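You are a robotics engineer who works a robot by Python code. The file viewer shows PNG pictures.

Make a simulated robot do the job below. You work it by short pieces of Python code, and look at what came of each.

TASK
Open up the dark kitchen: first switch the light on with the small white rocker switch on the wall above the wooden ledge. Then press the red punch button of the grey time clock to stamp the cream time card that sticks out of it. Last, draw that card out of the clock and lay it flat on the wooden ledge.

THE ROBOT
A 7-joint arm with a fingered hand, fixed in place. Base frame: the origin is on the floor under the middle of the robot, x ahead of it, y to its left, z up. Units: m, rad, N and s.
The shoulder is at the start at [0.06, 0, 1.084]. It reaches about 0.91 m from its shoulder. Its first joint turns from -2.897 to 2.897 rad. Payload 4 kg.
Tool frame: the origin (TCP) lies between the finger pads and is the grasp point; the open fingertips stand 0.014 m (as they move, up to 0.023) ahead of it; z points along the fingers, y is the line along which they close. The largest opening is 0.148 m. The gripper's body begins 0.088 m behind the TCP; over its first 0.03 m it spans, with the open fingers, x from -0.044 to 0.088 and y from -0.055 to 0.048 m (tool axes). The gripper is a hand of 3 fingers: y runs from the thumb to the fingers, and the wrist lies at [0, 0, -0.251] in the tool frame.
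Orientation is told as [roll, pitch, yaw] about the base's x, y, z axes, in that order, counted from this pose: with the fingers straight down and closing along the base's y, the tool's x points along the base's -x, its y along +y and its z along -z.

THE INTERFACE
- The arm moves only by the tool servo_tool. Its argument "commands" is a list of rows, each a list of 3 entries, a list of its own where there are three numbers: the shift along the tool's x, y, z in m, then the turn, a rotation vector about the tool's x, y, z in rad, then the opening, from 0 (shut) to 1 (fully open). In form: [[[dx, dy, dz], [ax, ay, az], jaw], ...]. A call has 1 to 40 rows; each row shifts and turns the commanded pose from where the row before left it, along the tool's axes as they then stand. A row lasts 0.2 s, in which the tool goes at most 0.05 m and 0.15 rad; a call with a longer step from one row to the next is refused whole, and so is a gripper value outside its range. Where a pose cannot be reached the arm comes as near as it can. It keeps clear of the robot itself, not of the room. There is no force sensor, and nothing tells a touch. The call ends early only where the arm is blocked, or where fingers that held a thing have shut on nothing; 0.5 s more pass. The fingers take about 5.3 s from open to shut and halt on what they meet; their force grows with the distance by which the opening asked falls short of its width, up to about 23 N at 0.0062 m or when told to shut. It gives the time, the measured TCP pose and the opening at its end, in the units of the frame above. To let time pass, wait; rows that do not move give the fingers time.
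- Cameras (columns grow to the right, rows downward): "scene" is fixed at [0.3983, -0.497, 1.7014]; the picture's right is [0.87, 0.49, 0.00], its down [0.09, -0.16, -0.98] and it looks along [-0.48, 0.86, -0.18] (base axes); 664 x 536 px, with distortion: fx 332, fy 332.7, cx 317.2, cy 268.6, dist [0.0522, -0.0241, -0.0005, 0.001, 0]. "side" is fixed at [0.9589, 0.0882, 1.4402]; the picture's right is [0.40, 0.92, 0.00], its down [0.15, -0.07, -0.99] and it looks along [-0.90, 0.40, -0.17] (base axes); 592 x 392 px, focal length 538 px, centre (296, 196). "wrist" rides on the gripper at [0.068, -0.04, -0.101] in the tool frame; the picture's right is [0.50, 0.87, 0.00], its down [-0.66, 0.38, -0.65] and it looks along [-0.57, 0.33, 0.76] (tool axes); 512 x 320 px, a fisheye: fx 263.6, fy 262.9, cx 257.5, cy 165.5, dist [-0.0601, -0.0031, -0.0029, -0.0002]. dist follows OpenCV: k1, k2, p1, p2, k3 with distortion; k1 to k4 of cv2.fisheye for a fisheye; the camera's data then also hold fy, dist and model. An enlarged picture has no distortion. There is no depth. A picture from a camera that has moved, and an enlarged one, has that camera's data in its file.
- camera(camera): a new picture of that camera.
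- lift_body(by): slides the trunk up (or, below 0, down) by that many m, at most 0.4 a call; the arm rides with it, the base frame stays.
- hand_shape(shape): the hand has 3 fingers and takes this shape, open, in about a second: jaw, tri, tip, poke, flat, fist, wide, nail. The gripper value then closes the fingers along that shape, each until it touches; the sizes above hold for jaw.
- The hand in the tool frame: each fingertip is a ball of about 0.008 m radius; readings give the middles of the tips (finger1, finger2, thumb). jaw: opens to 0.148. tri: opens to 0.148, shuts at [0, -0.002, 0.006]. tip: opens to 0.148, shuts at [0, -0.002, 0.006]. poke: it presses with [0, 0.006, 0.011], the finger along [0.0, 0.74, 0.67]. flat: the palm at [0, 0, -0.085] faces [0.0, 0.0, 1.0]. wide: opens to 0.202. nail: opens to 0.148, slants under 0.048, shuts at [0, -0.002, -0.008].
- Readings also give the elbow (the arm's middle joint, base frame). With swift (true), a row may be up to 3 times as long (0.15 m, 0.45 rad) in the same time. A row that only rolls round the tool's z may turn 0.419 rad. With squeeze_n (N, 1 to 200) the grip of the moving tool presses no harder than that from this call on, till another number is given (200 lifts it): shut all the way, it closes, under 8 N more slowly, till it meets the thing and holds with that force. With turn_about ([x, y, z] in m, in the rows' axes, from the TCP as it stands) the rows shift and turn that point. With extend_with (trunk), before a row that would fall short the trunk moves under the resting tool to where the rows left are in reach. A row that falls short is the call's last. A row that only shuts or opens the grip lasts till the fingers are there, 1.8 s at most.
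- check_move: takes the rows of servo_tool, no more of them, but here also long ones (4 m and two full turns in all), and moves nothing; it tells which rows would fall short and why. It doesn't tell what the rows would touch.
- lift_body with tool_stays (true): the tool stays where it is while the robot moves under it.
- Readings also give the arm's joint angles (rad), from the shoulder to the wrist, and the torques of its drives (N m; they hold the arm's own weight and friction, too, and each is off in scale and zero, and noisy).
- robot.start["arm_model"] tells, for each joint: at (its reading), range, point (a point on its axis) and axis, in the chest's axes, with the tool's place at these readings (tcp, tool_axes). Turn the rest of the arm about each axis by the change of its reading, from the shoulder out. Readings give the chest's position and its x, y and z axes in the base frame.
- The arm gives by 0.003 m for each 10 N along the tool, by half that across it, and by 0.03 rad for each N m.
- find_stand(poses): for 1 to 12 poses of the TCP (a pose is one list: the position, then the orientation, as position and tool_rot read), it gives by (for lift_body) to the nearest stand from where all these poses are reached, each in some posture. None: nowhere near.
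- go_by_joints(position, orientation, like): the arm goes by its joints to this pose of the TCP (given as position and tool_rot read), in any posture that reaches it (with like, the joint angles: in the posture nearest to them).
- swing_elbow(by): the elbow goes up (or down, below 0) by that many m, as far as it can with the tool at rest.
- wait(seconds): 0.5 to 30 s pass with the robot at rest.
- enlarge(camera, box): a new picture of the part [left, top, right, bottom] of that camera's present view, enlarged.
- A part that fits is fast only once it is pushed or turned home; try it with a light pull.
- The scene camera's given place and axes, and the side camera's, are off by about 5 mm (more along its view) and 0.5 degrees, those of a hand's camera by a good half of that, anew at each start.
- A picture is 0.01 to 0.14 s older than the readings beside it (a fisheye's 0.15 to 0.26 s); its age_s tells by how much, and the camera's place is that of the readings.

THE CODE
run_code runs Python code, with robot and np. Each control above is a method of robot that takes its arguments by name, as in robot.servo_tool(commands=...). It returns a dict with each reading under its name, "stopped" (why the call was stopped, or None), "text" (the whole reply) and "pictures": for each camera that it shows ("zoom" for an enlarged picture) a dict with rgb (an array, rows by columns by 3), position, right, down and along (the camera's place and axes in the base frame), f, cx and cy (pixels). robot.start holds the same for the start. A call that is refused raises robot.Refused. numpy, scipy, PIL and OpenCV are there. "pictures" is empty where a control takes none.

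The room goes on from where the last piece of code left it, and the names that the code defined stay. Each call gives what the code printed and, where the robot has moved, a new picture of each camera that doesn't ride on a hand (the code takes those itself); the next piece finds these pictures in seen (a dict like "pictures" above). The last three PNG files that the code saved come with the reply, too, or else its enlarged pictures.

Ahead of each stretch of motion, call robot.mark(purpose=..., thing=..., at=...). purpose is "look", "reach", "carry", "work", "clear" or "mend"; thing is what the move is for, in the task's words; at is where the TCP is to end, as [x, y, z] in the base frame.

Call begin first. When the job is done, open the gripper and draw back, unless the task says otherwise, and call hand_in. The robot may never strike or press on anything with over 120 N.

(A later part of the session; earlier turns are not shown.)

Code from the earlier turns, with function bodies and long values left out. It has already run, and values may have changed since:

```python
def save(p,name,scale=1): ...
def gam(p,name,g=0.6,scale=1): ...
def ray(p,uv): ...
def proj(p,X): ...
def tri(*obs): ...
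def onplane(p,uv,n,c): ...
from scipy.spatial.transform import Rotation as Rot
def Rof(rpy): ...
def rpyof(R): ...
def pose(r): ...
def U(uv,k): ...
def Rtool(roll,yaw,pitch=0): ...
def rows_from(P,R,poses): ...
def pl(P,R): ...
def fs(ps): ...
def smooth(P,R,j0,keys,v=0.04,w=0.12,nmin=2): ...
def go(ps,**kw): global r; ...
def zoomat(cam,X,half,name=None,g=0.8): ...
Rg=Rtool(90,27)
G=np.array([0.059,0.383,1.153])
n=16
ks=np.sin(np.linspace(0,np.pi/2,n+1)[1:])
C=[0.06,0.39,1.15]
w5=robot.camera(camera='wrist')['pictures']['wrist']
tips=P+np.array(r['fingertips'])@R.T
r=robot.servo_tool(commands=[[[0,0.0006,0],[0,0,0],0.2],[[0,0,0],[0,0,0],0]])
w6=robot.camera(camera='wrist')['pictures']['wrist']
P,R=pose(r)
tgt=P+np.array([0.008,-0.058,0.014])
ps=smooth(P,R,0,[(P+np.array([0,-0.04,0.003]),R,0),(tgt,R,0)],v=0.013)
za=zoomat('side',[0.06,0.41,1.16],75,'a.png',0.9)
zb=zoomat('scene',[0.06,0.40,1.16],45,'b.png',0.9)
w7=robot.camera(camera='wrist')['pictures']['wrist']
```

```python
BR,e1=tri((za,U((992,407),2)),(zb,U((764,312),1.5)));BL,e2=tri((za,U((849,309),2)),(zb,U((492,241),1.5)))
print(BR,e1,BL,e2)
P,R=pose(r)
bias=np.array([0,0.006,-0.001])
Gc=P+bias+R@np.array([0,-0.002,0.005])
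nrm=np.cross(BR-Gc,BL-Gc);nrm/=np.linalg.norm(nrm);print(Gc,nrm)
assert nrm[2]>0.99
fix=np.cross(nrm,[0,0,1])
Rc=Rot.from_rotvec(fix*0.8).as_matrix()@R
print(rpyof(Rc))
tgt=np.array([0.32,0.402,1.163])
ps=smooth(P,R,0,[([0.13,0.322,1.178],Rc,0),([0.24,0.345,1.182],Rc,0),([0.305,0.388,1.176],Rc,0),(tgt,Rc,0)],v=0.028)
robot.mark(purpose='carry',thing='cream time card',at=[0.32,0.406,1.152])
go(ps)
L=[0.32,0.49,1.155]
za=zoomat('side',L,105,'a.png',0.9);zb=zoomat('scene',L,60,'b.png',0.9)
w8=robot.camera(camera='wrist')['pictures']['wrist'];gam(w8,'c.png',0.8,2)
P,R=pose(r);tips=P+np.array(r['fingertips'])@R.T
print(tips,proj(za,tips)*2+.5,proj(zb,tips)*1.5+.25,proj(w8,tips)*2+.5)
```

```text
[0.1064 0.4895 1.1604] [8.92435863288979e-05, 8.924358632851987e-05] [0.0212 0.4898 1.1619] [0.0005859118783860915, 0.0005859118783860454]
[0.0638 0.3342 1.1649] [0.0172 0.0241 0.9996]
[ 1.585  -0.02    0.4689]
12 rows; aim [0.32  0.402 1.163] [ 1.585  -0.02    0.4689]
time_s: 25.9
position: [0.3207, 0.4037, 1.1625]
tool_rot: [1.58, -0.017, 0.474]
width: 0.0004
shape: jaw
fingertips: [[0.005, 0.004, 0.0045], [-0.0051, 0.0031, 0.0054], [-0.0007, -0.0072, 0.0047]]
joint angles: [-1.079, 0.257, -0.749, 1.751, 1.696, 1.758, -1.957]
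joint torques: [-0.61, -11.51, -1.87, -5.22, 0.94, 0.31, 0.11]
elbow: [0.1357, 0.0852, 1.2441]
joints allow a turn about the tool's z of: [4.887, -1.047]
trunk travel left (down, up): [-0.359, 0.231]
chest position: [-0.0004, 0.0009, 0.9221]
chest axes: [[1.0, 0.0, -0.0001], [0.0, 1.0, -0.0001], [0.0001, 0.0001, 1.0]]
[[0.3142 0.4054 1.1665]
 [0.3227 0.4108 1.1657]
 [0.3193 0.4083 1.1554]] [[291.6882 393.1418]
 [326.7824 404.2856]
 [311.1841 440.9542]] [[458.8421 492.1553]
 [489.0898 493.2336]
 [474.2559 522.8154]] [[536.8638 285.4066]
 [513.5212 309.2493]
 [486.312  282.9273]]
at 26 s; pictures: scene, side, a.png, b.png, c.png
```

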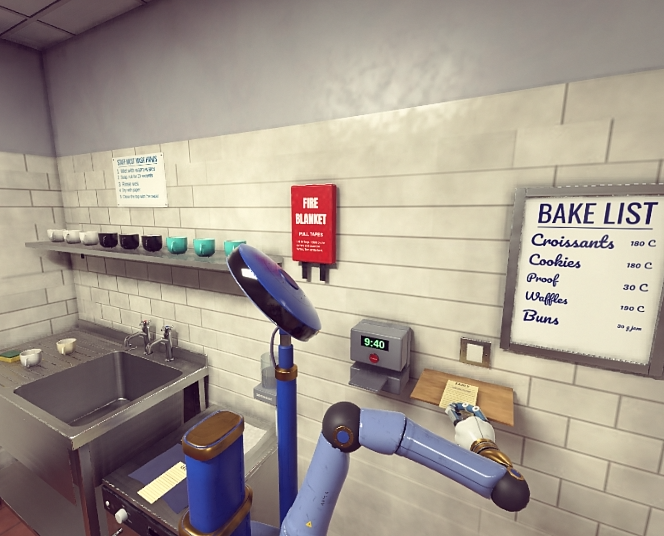

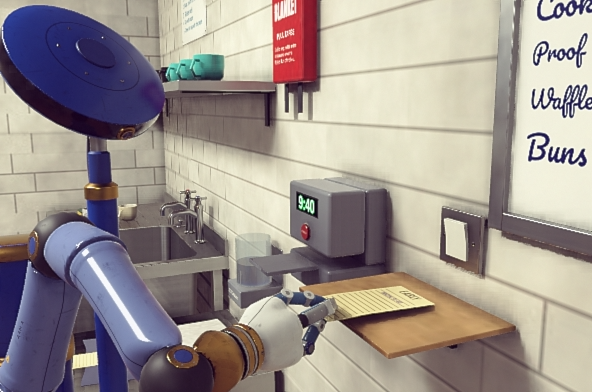

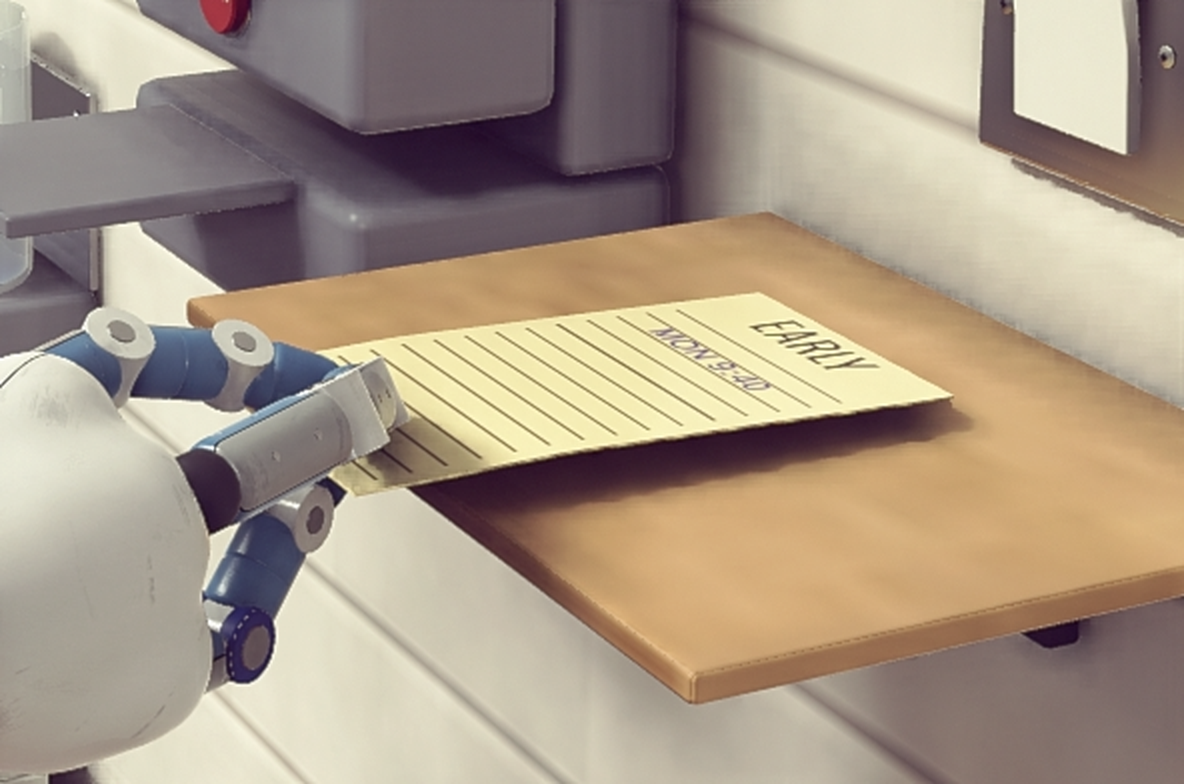

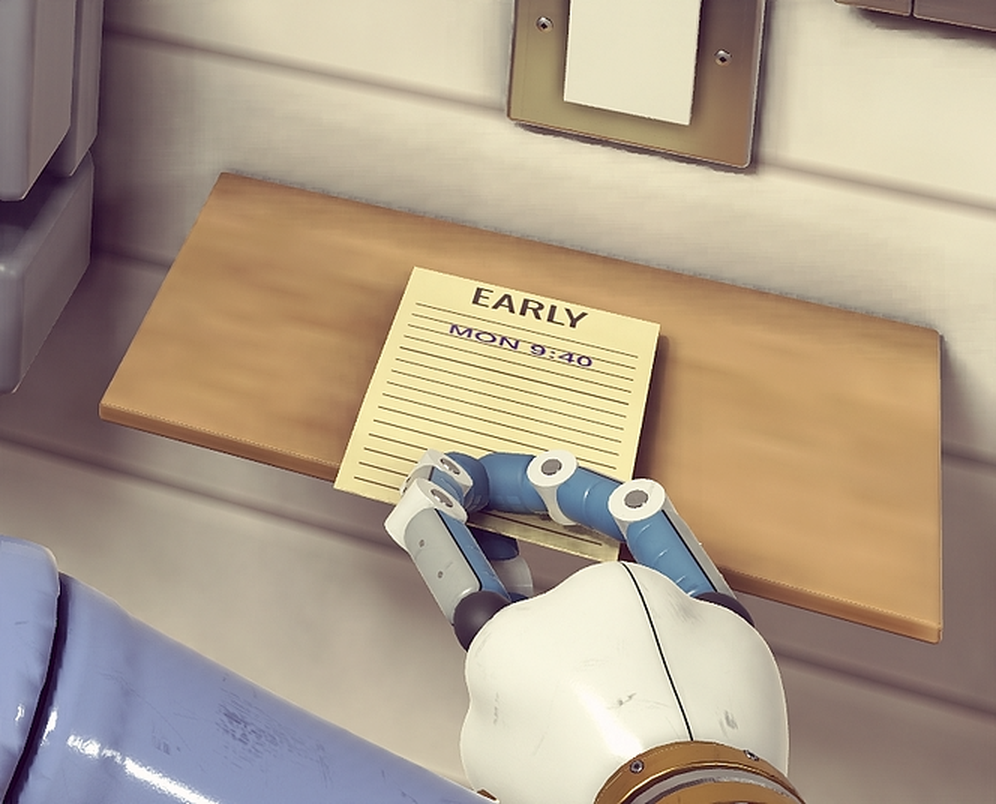

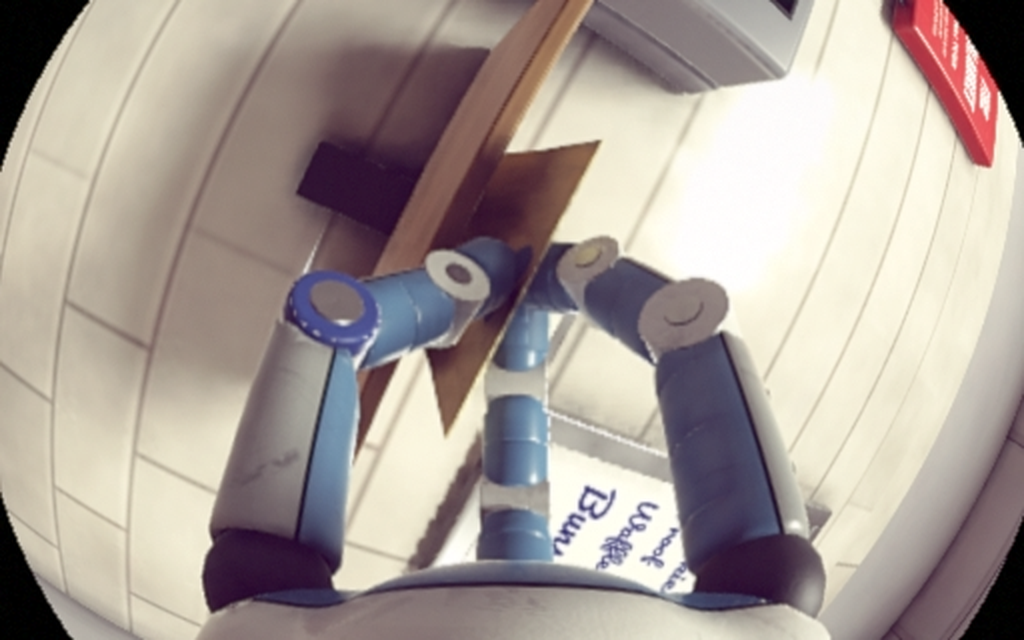

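```python
for nm,a,b in [('card br',(952,397),(660,324)),('card bl',(759,293),(414,267)),('card fr',(357,495),(617,562)),('ledge fr top',(692,675),(940,627)),('ledge fr bot',(692,704),(940,643)),('ledge fl top',(187,300),(99,404)),('ledge bl',(769,211),(222,172))]:
    print(nm,*tri((za,U(a,2)),(zb,U(b,1.5))))
print('bracket',tri((za,U((1046,646),2)),(w8,U((296,190),2))),[onplane(w8,U(u,2),[0,1,0],0.61) for u in [(322,143),(296,190),(420,170),(392,232)]])
zw=robot.enlarge(camera='wrist',box=[120,40,280,180])['pictures']['zoom'];gam(zw,'a.png',0.45,2)
```

```text
card br [0.3623 0.57   1.1572] [0.000283187071319553, 0.00028318707131937316]
card bl [0.2766 0.57   1.1574] [0.0002082090855053068, 0.00020820908550534914]
card fr [0.3624 0.3991 1.1601] [0.0007784413530231213, 0.000778441353023278]
ledge fr top [0.4526 0.4322 1.1485] [0.00042613916516956663, 0.00042613916516941273]
ledge fr bot [0.4531 0.4322 1.1426] [0.0008437871688541742, 0.0008437871688540055]
ledge fl top [0.1915 0.4317 1.1477] [0.000190422095436753, 0.0001904220954370449]
ledge bl [0.1922 0.6321 1.1485] [0.0007564512524622795, 0.000756451252462405]
bracket (array([0.3379, 0.6252, 1.0694]), [0.001354043266527942, 0.0013540432665278019]) [array([0.303 , 0.61  , 1.0751]), array([0.336 , 0.61  , 1.0729]), array([0.2932, 0.61  , 1.139 ]), array([0.3355, 0.61  , 1.1406])]
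at 26 s; pictures: a.png
```

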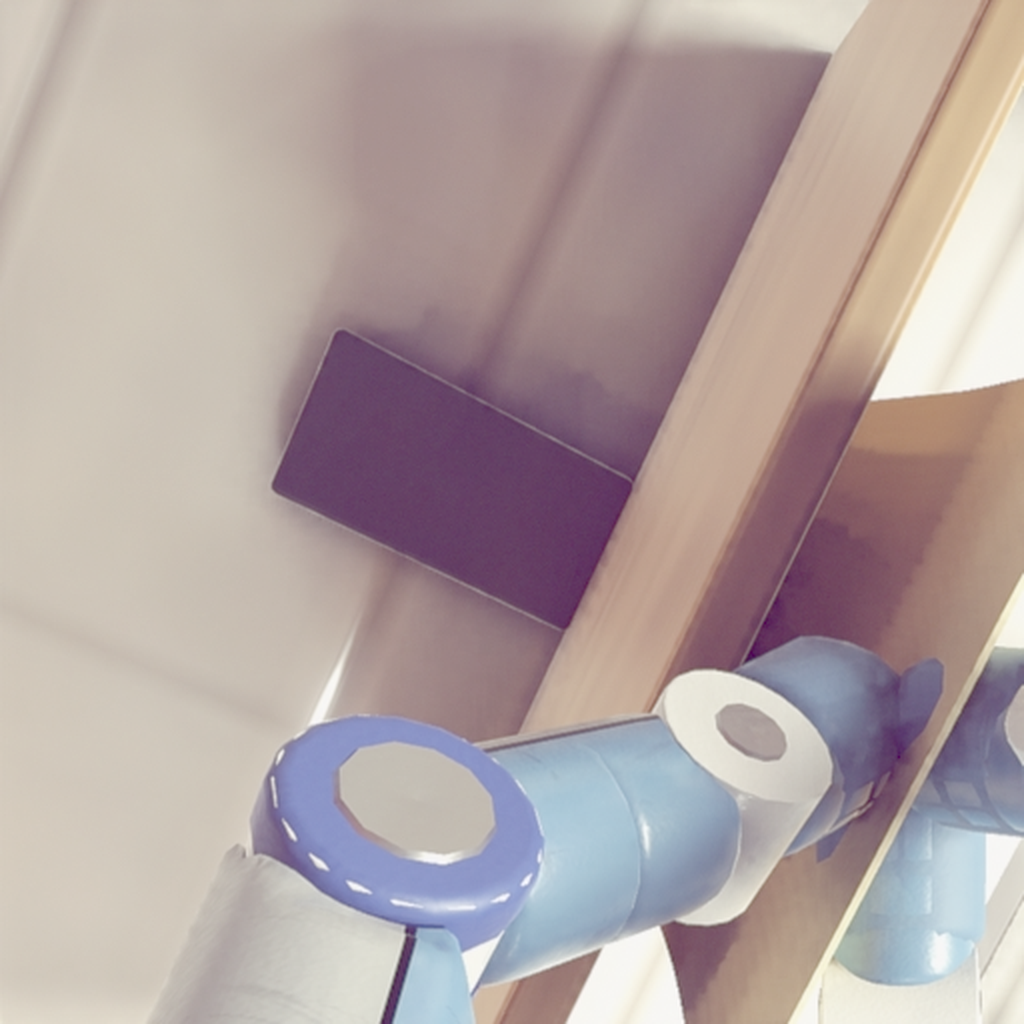

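```python
P,R=pose(r)
tgt=P+np.array([0,0.0015,-0.0098])
robot.mark(purpose='carry',thing='cream time card',at=tgt.tolist())
go([(P+(tgt-P)*k,R,0) for k in (0.35,0.75,1.0)]+[(tgt,R,0.3)])
za=zoomat('side',L,105,'a.png',0.9);zb=zoomat('scene',L,60,'b.png',0.9)
w9=robot.camera(camera='wrist')['pictures']['wrist'];gam(w9,'c.png',0.8,2)
P,R=pose(r);tips=P+np.array(r['fingertips'])@R.T
print(tips,proj(za,tips)*2+.5,proj(zb,tips)*1.5+.25,proj(w9,tips)*2+.5)
```

```text
4 rows; aim [0.3207 0.4052 1.1527] [ 1.58  -0.017  0.474]
time_s: 28.0
position: [0.3189, 0.4047, 1.1542]
tool_rot: [1.584, -0.015, 0.472]
width: 0.045
shape: jaw
fingertips: [[0.0259, 0.015, 0.0059], [-0.0265, 0.0148, 0.0059], [-0.0001, -0.0304, 0.0065]]
joint angles: [-1.079, 0.264, -0.742, 1.77, 1.7, 1.752, -1.979]
joint torques: [-0.91, -10.98, -2.15, -5.47, 0.86, 0.39, 0.16]
elbow: [0.1328, 0.0915, 1.24]
joints allow a turn about the tool's z of: [4.887, -1.047]
trunk travel left (down, up): [-0.359, 0.231]
chest position: [-0.0005, 0.0009, 0.9221]
chest axes: [[1.0, 0.0, 0.0], [0.0, 1.0, -0.0001], [0.0, 0.0001, 1.0]]
[[0.293  0.3979 1.1689]
 [0.3397 0.4217 1.1695]
 [0.3163 0.4111 1.1239]] [[228.653  360.5988]
 [398.7628 406.4315]
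 [314.839  554.418 ]] [[387.3934 478.4994]
 [550.1041 480.6896]
 [458.5717 601.9604]] [[623.8055 244.7398]
 [513.3909 378.2282]
 [404.8367 242.7433]]
at 28 s; pictures: scene, side, a.png, b.png, c.png
```

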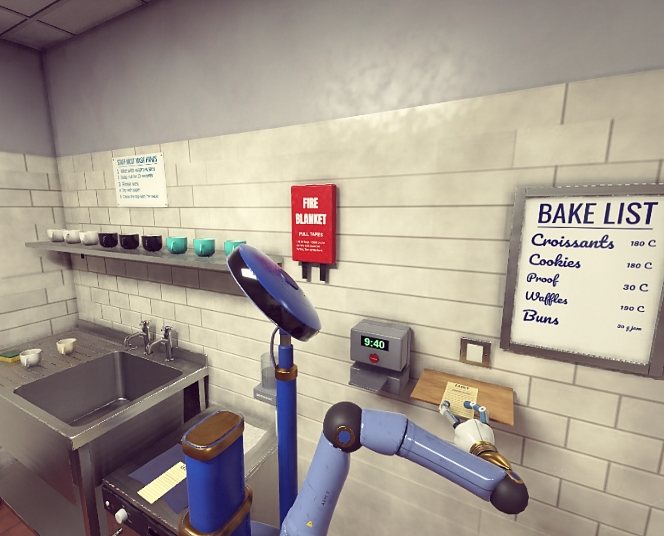

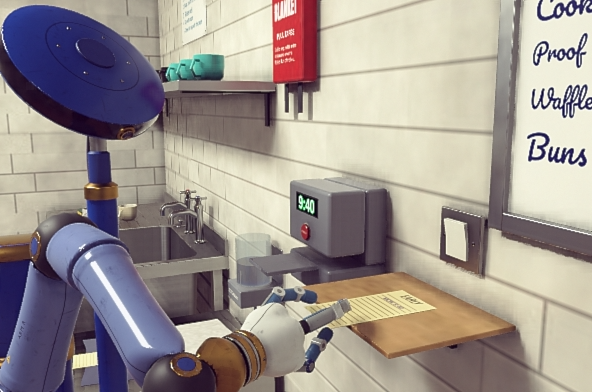

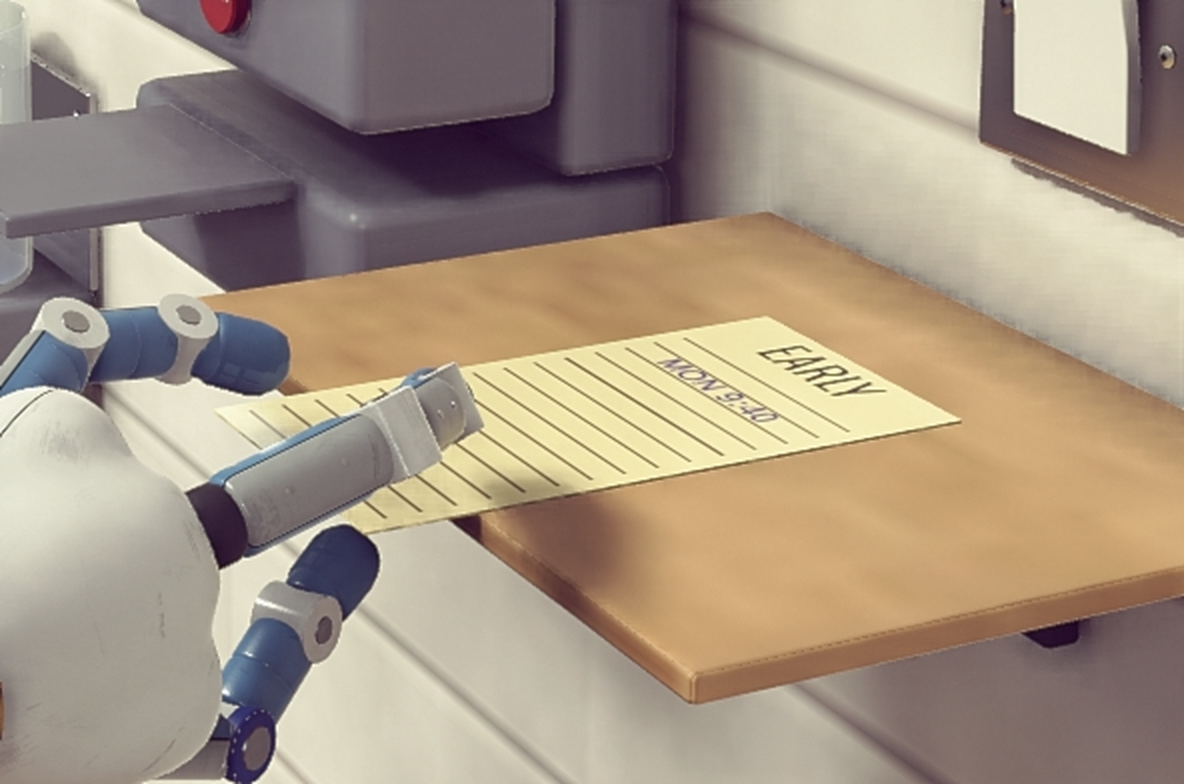

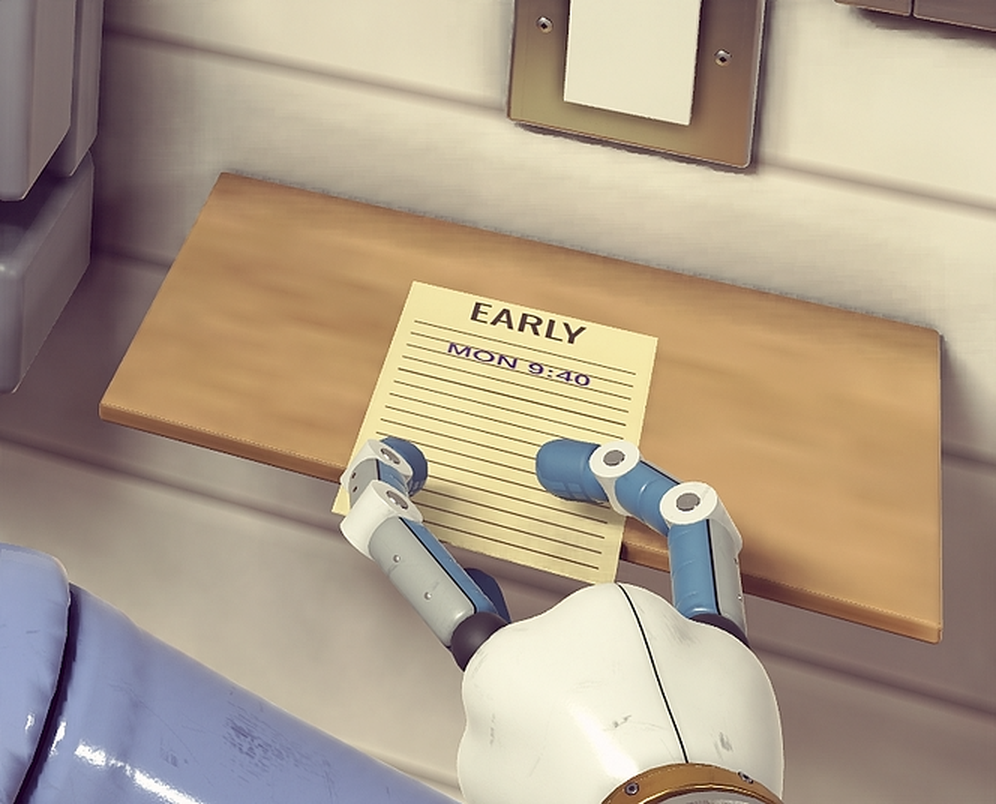

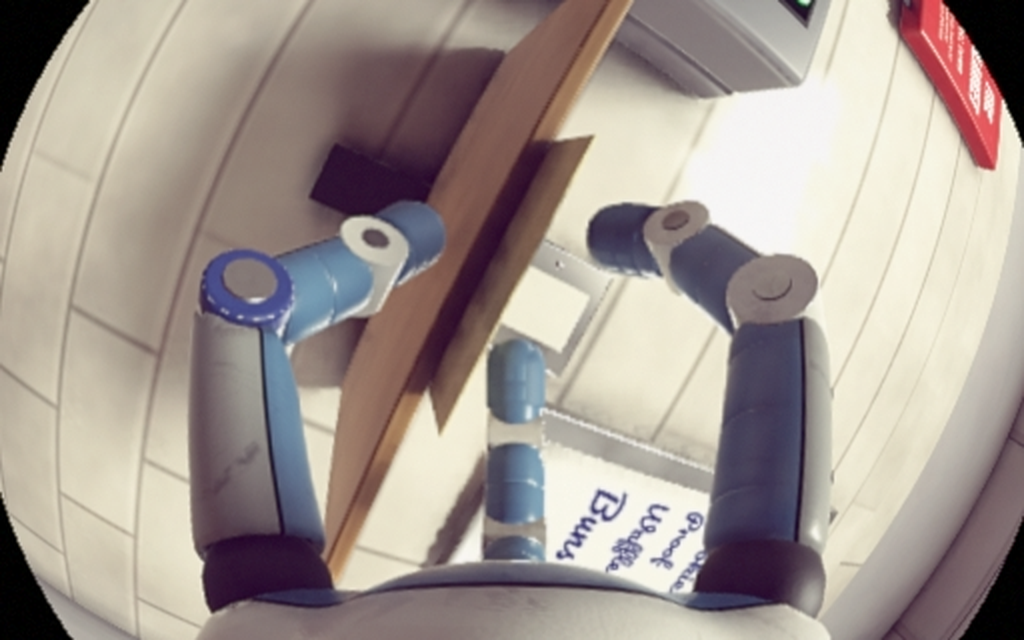

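```python
for nm,a,b in [('card br',(961,421),(657,338)),('card bl',(767,316),(413,281)),('card fl',(215,409),(332,512)),('f1',(254,358),(399,468))]:
    print(nm,*tri((za,U(a,2)),(zb,U(b,1.5))))
print('f1 bottom',onplane(za,U((252,395),2),[1,0,0],0.294))
print('thumb',onplane(za,U((343,561),2),[1,0,0],0.318),onplane(za,U((340,525),2),[1,0,0],0.318))
print('f2',onplane(zb,U((562,468),1.5),[0,1,0],0.428))
P,R=pose(r)
Rs=Rtool(88,3)
c=robot.check_move(commands=rows_from(P,R,[([0.318,0.436,1.152],Rs,.3),([0.318,0.438,1.143],Rs,.3),([0.318,0.48,1.143],Rs,.3),([0.318,0.33,1.16],Rs,1)]));print(c['text'])
```

```text
card br [0.3616 0.5736 1.1497] [9.077950207601681e-05, 9.077950207626815e-05]
card bl [0.2762 0.5732 1.15  ] [0.0002757037095379634, 0.00027570370953795874]
card fl [0.2763 0.4018 1.1493] [0.00010141201906320782, 0.00010141201906341598]
f1 [0.2957 0.4039 1.1699] [0.0003151141034557575, 0.0003151141034559732]
f1 bottom [0.294  0.4041 1.1591]
thumb [0.318  0.4182 1.1216] [0.318  0.4172 1.1313]
f2 [0.3425 0.428  1.1715]
every row is in reach
fingertips at the last pose, as now bent (base frame): [[0.293, 0.336, 1.174], [0.345, 0.339, 1.174], [0.319, 0.336, 1.129]]
at 28 s; pictures: scene, side
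```

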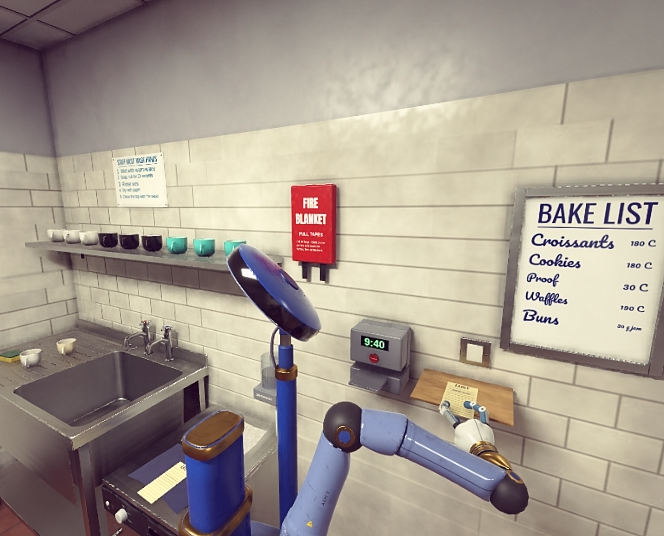

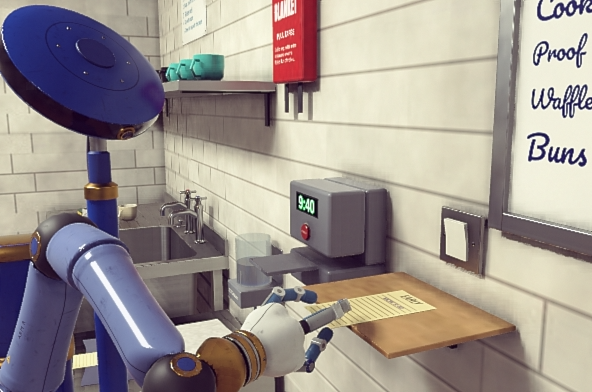

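```python
P,R=pose(r)
Rs=Rtool(88,5)
tgt=np.array([0.318,0.440,1.1422])
ps=smooth(P,R,.3,[([0.318,0.434,1.1515],Rtool(88.5,8),.3),(tgt,Rs,.3)],v=0.01)
robot.mark(purpose='carry',thing='cream time card',at=[0.318,0.482,1.142])
go(ps)
L2=[0.32,0.45,1.155]
za=zoomat('side',L2,70,'a.png',0.9);zb=zoomat('scene',L,60,'b.png',0.9)
zw=robot.enlarge(camera='wrist',box=[180,70,360,230])['pictures']['zoom'];gam(zw,'c.png',0.7,2)
```

```text
7 rows; aim [0.318  0.44   1.1422] [1.5359 0.     0.0873]
time_s: 29.9
position: [0.3192, 0.4403, 1.141]
tool_rot: [1.542, -0.005, 0.087]
width: 0.0457
shape: jaw
fingertips: [[0.0263, 0.017, 0.0058], [-0.0256, 0.0161, 0.0063], [-0.0001, -0.0304, 0.0065]]
joint angles: [-1.267, -0.007, -0.665, 2.037, 1.782, 1.098, -2.08]
joint torques: [-1.23, -6.77, -0.69, -5.34, 0.2, 0.14, 0.18]
elbow: [0.0877, 0.0195, 1.259]
joints allow a turn about the tool's z of: [5.061, -0.873]
trunk travel left (down, up): [-0.359, 0.231]
chest position: [-0.0006, 0.0007, 0.9222]
chest axes: [[1.0, 0.0, 0.0001], [0.0, 1.0, 0.0001], [-0.0001, -0.0001, 1.0]]
at 30 s; pictures: scene, side, a.png, b.png, c.png
```

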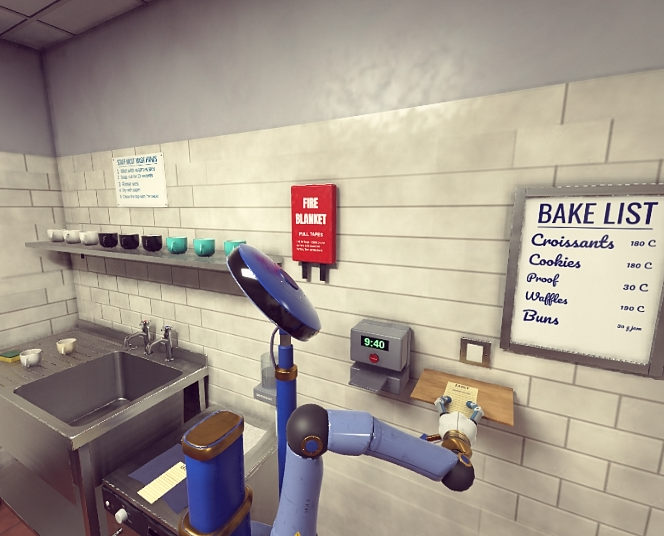

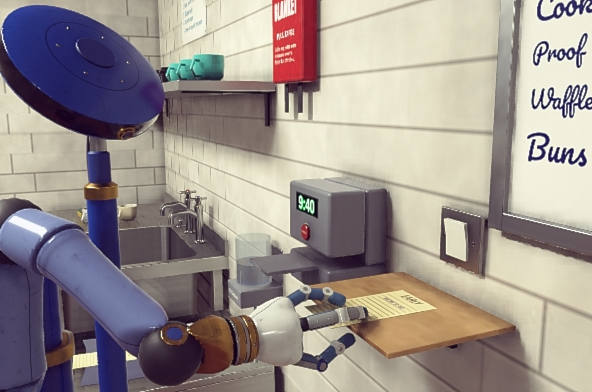

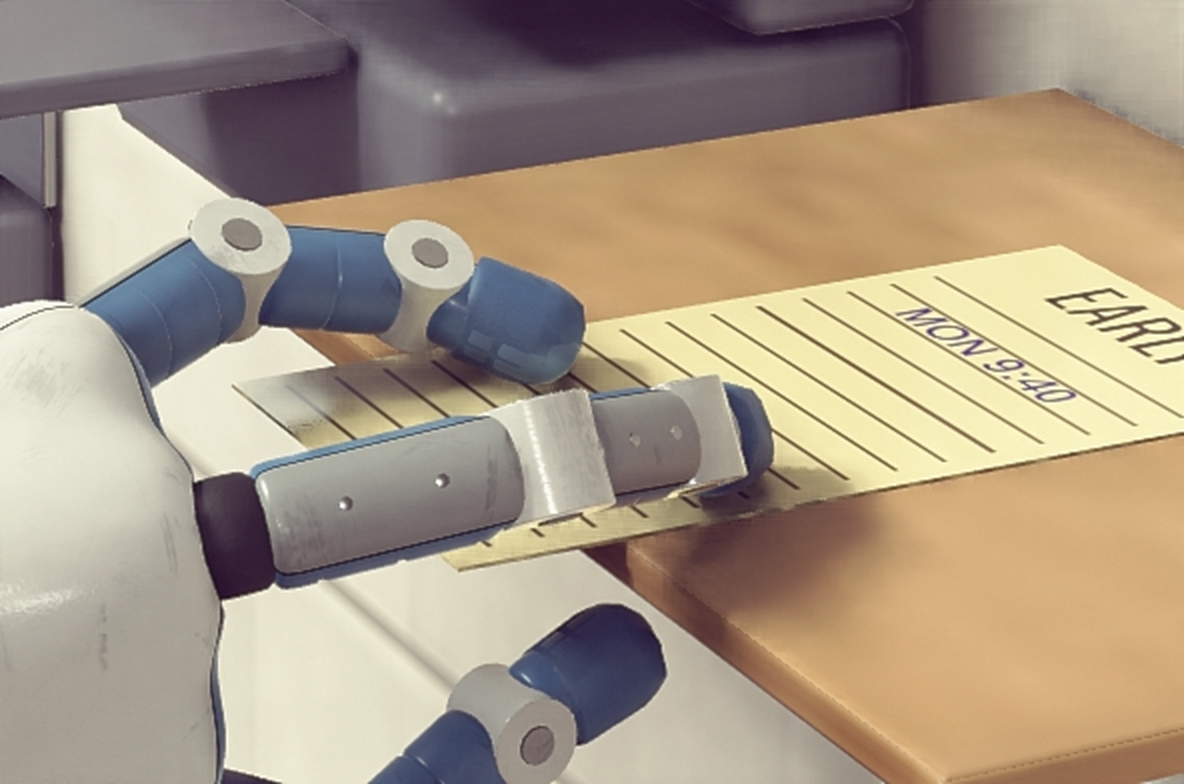

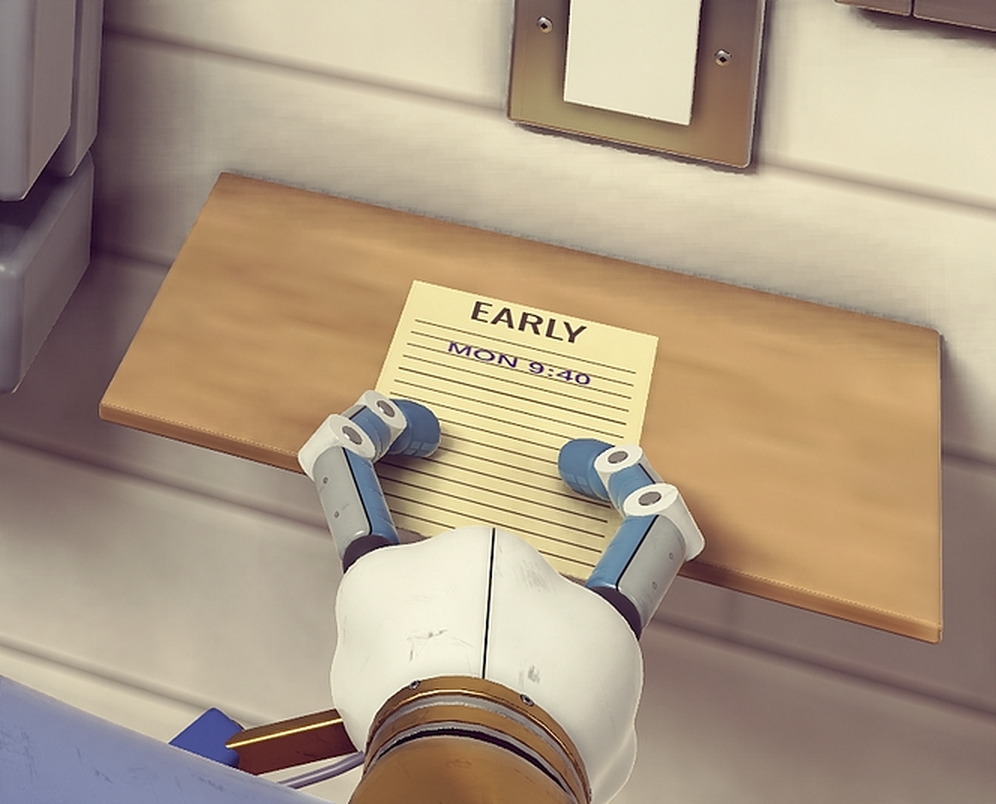

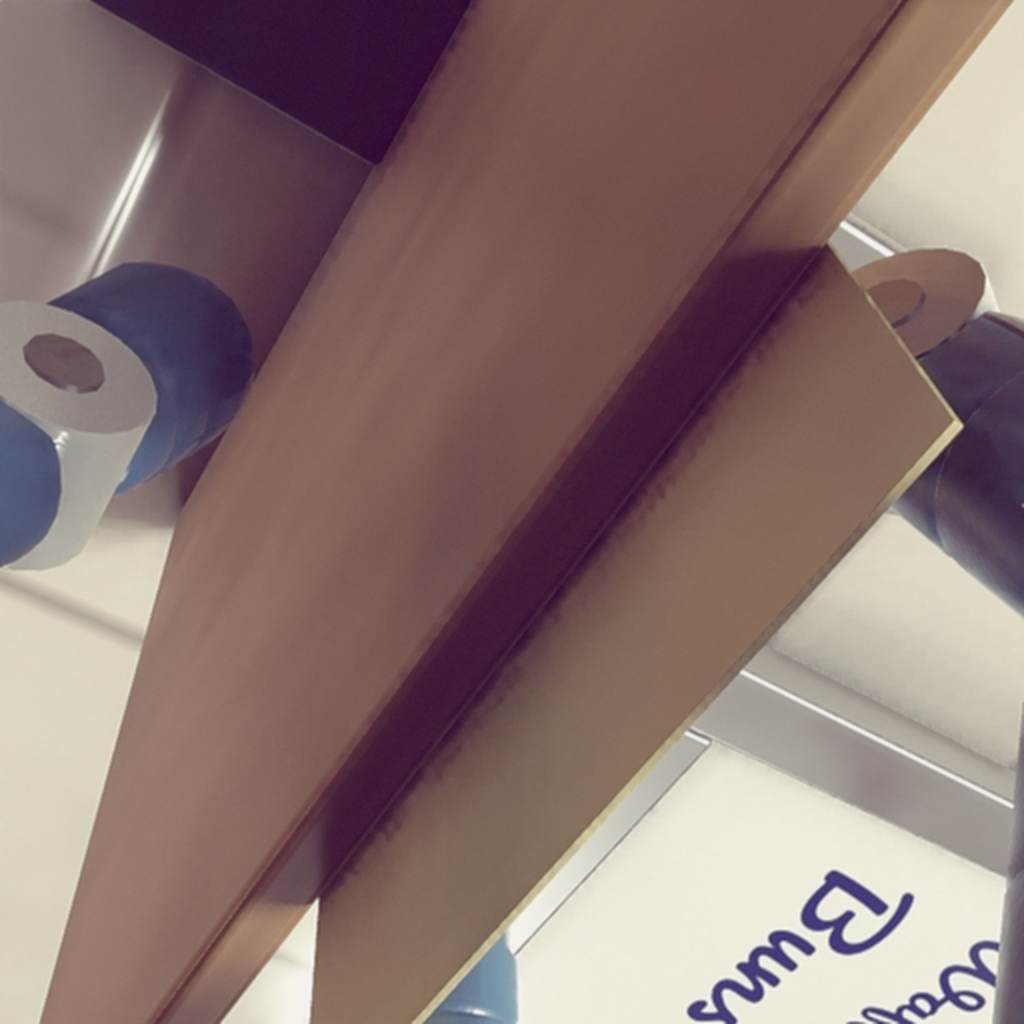

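```python
P,R=pose(r)
tgt=P+np.array([0,0.041,0])
robot.mark(purpose='carry',thing='cream time card',at=tgt.tolist())
go(smooth(P,R,.3,[(tgt,R,.3)],v=0.009))
za=zoomat('side',[0.32,0.52,1.155],105,'a.png',0.9);zb=zoomat('scene',L,60,'b.png',0.9)
```

```text
7 rows; aim [0.3192 0.4813 1.141 ] [ 1.542 -0.005  0.087]
time_s: 31.6
position: [0.3204, 0.4812, 1.1424]
tool_rot: [1.542, -0.003, 0.087]
width: 0.0441
shape: jaw
fingertips: [[0.0259, 0.016, 0.0062], [-0.0259, 0.0149, 0.006], [-0.0001, -0.0304, 0.0065]]
joint angles: [-1.283, 0.077, -0.623, 1.953, 1.848, 1.061, -2.07]
joint torques: [-1.39, -7.45, -0.96, -5.34, 0.38, 0.18, 0.14]
elbow: [0.0978, 0.047, 1.2579]
joints allow a turn about the tool's z of: [5.061, -0.873]
trunk travel left (down, up): [-0.359, 0.231]
chest position: [-0.0005, 0.0008, 0.9221]
chest axes: [[1.0, 0.0, 0.0], [0.0, 1.0, 0.0], [0.0, 0.0, 1.0]]
at 32 s; pictures: scene, side, a.png, b.png
```

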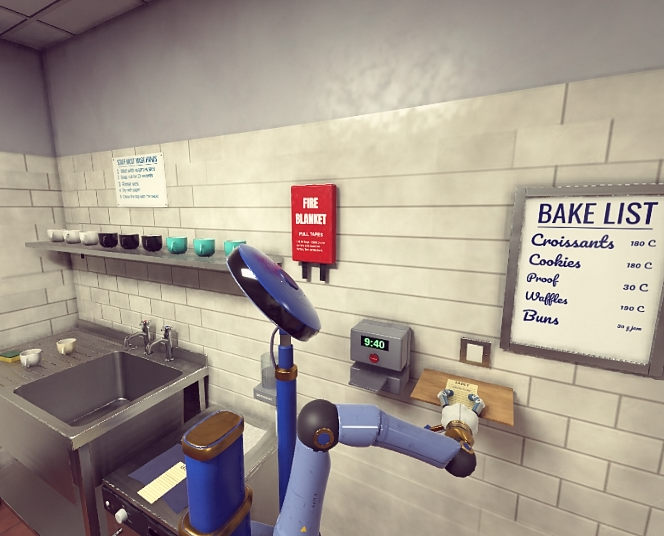

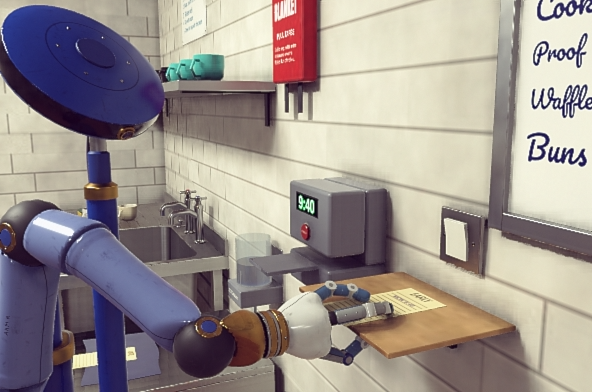

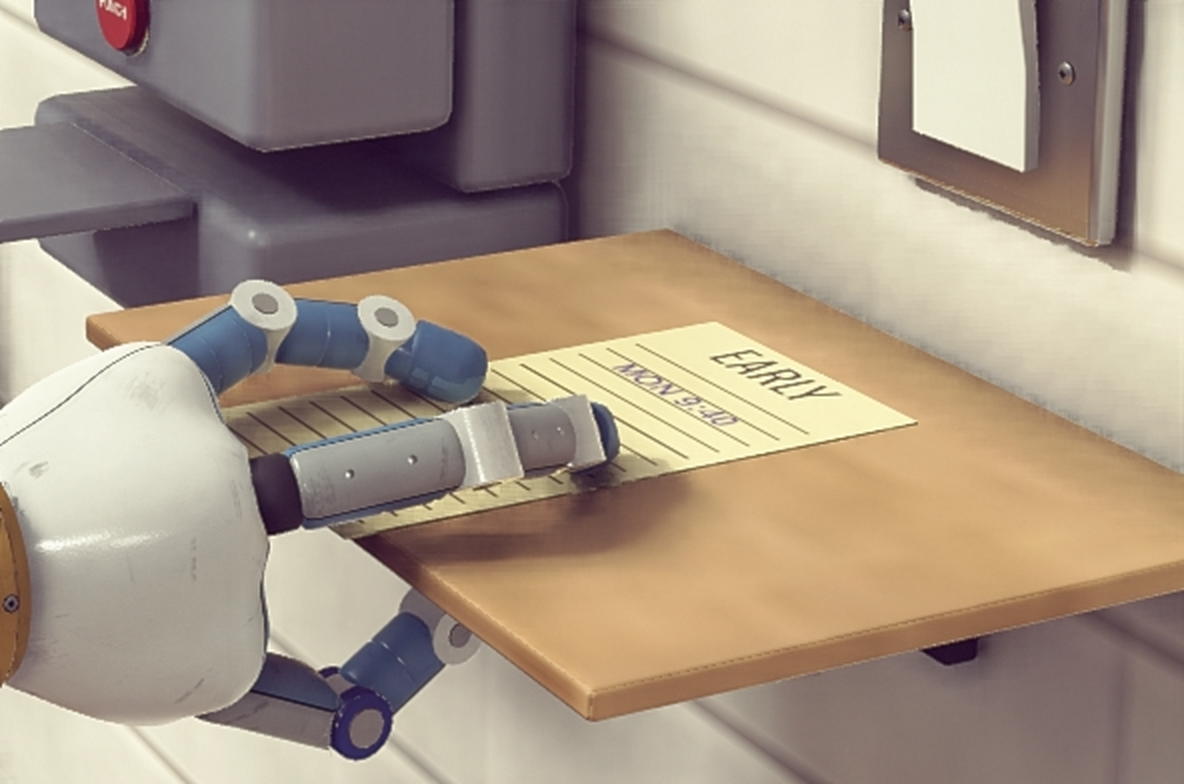

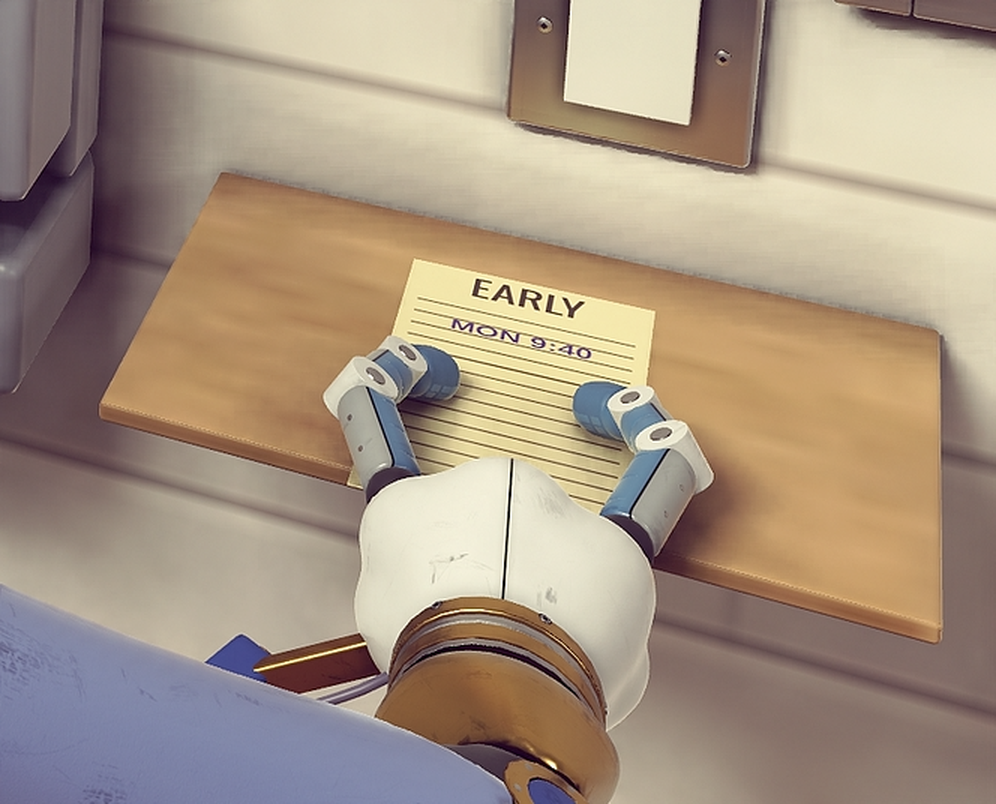

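```python
for nm,a,b in [('card br',(917,422),(655,311)),('card bl',(717,321),(414,259))]:
    print(nm,*tri((za,U(a,2)),(zb,U(b,1.5))))
print('fr',onplane(za,U((348,539),2),[0,0,1],1.1495),'fl',onplane(zb,U((346,484),1.5),[0,0,1],1.1495))
print('palm',onplane(za,U((268,550),2),[1,0,0],0.36),onplane(za,U((266,620),2),[1,0,0],0.345))
w10=robot.camera(camera='wrist')['pictures']['wrist'];gam(w10,'c.png',0.8,2);print(w10['position'])
```

```text
card br [0.3594 0.5938 1.15  ] [5.6186362617474344e-05, 5.6186362618003875e-05]
card bl [0.2738 0.5924 1.1497] [0.0005633299015534771, 0.0005633299015532536]
fr [0.3648 0.4223 1.1495] fl [0.2775 0.4204 1.1495]
palm [0.36   0.4035 1.1481] [0.345  0.4111 1.123 ]
[0.2596 0.3735 1.1053]
at 32 s; pictures: c.png
```

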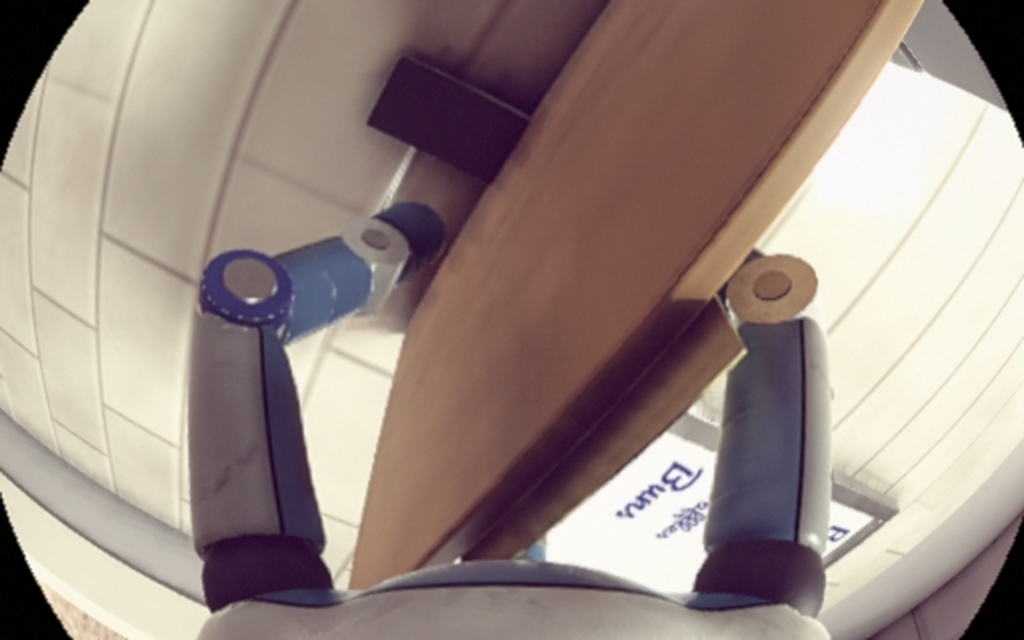

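```python
P,R=pose(r)
R2=Rot.from_rotvec([-0.03,0,0]).as_matrix()@R
tgt=P+np.array([0,0.018,-0.0022])
robot.mark(purpose='carry',thing='cream time card',at=tgt.tolist())
go([(P+np.array([0,0,-0.0016]),R2,.3)]+[(P+np.array([0,d,-0.0022]),R2,.3) for d in (0.003,0.009,0.015,0.018)])
za=zoomat('side',[0.32,0.52,1.155],105,'a.png',0.9);zb=zoomat('scene',L,60,'b.png',0.9)
w10=robot.camera(camera='wrist')['pictures']['wrist'];gam(w10,'c.png',0.8,2)
```

```text
5 rows; aim [0.3204 0.4992 1.1402] [ 1.5121 -0.0004  0.0871]
time_s: 33.0
position: [0.3183, 0.4982, 1.1415]
tool_rot: [1.51, -0.001, 0.09]
width: 0.045
shape: jaw
fingertips: [[0.0267, 0.0156, 0.0063], [-0.0261, 0.0166, 0.006], [-0.0001, -0.0304, 0.0065]]
joint angles: [-1.292, 0.105, -0.604, 1.908, 1.836, 1.023, -2.032]
joint torques: [-1.7, -5.39, -0.62, -3.94, -0.42, -0.19, 0.14]
elbow: [0.0987, 0.0572, 1.2551]
joints allow a turn about the tool's z of: [4.887, -0.873]
trunk travel left (down, up): [-0.359, 0.231]
chest position: [-0.0006, 0.0004, 0.9221]
chest axes: [[1.0, 0.0, 0.0002], [0.0, 1.0, 0.0004], [-0.0002, -0.0004, 1.0]]
at 33 s; pictures: scene, side, a.png, b.png, c.png
```

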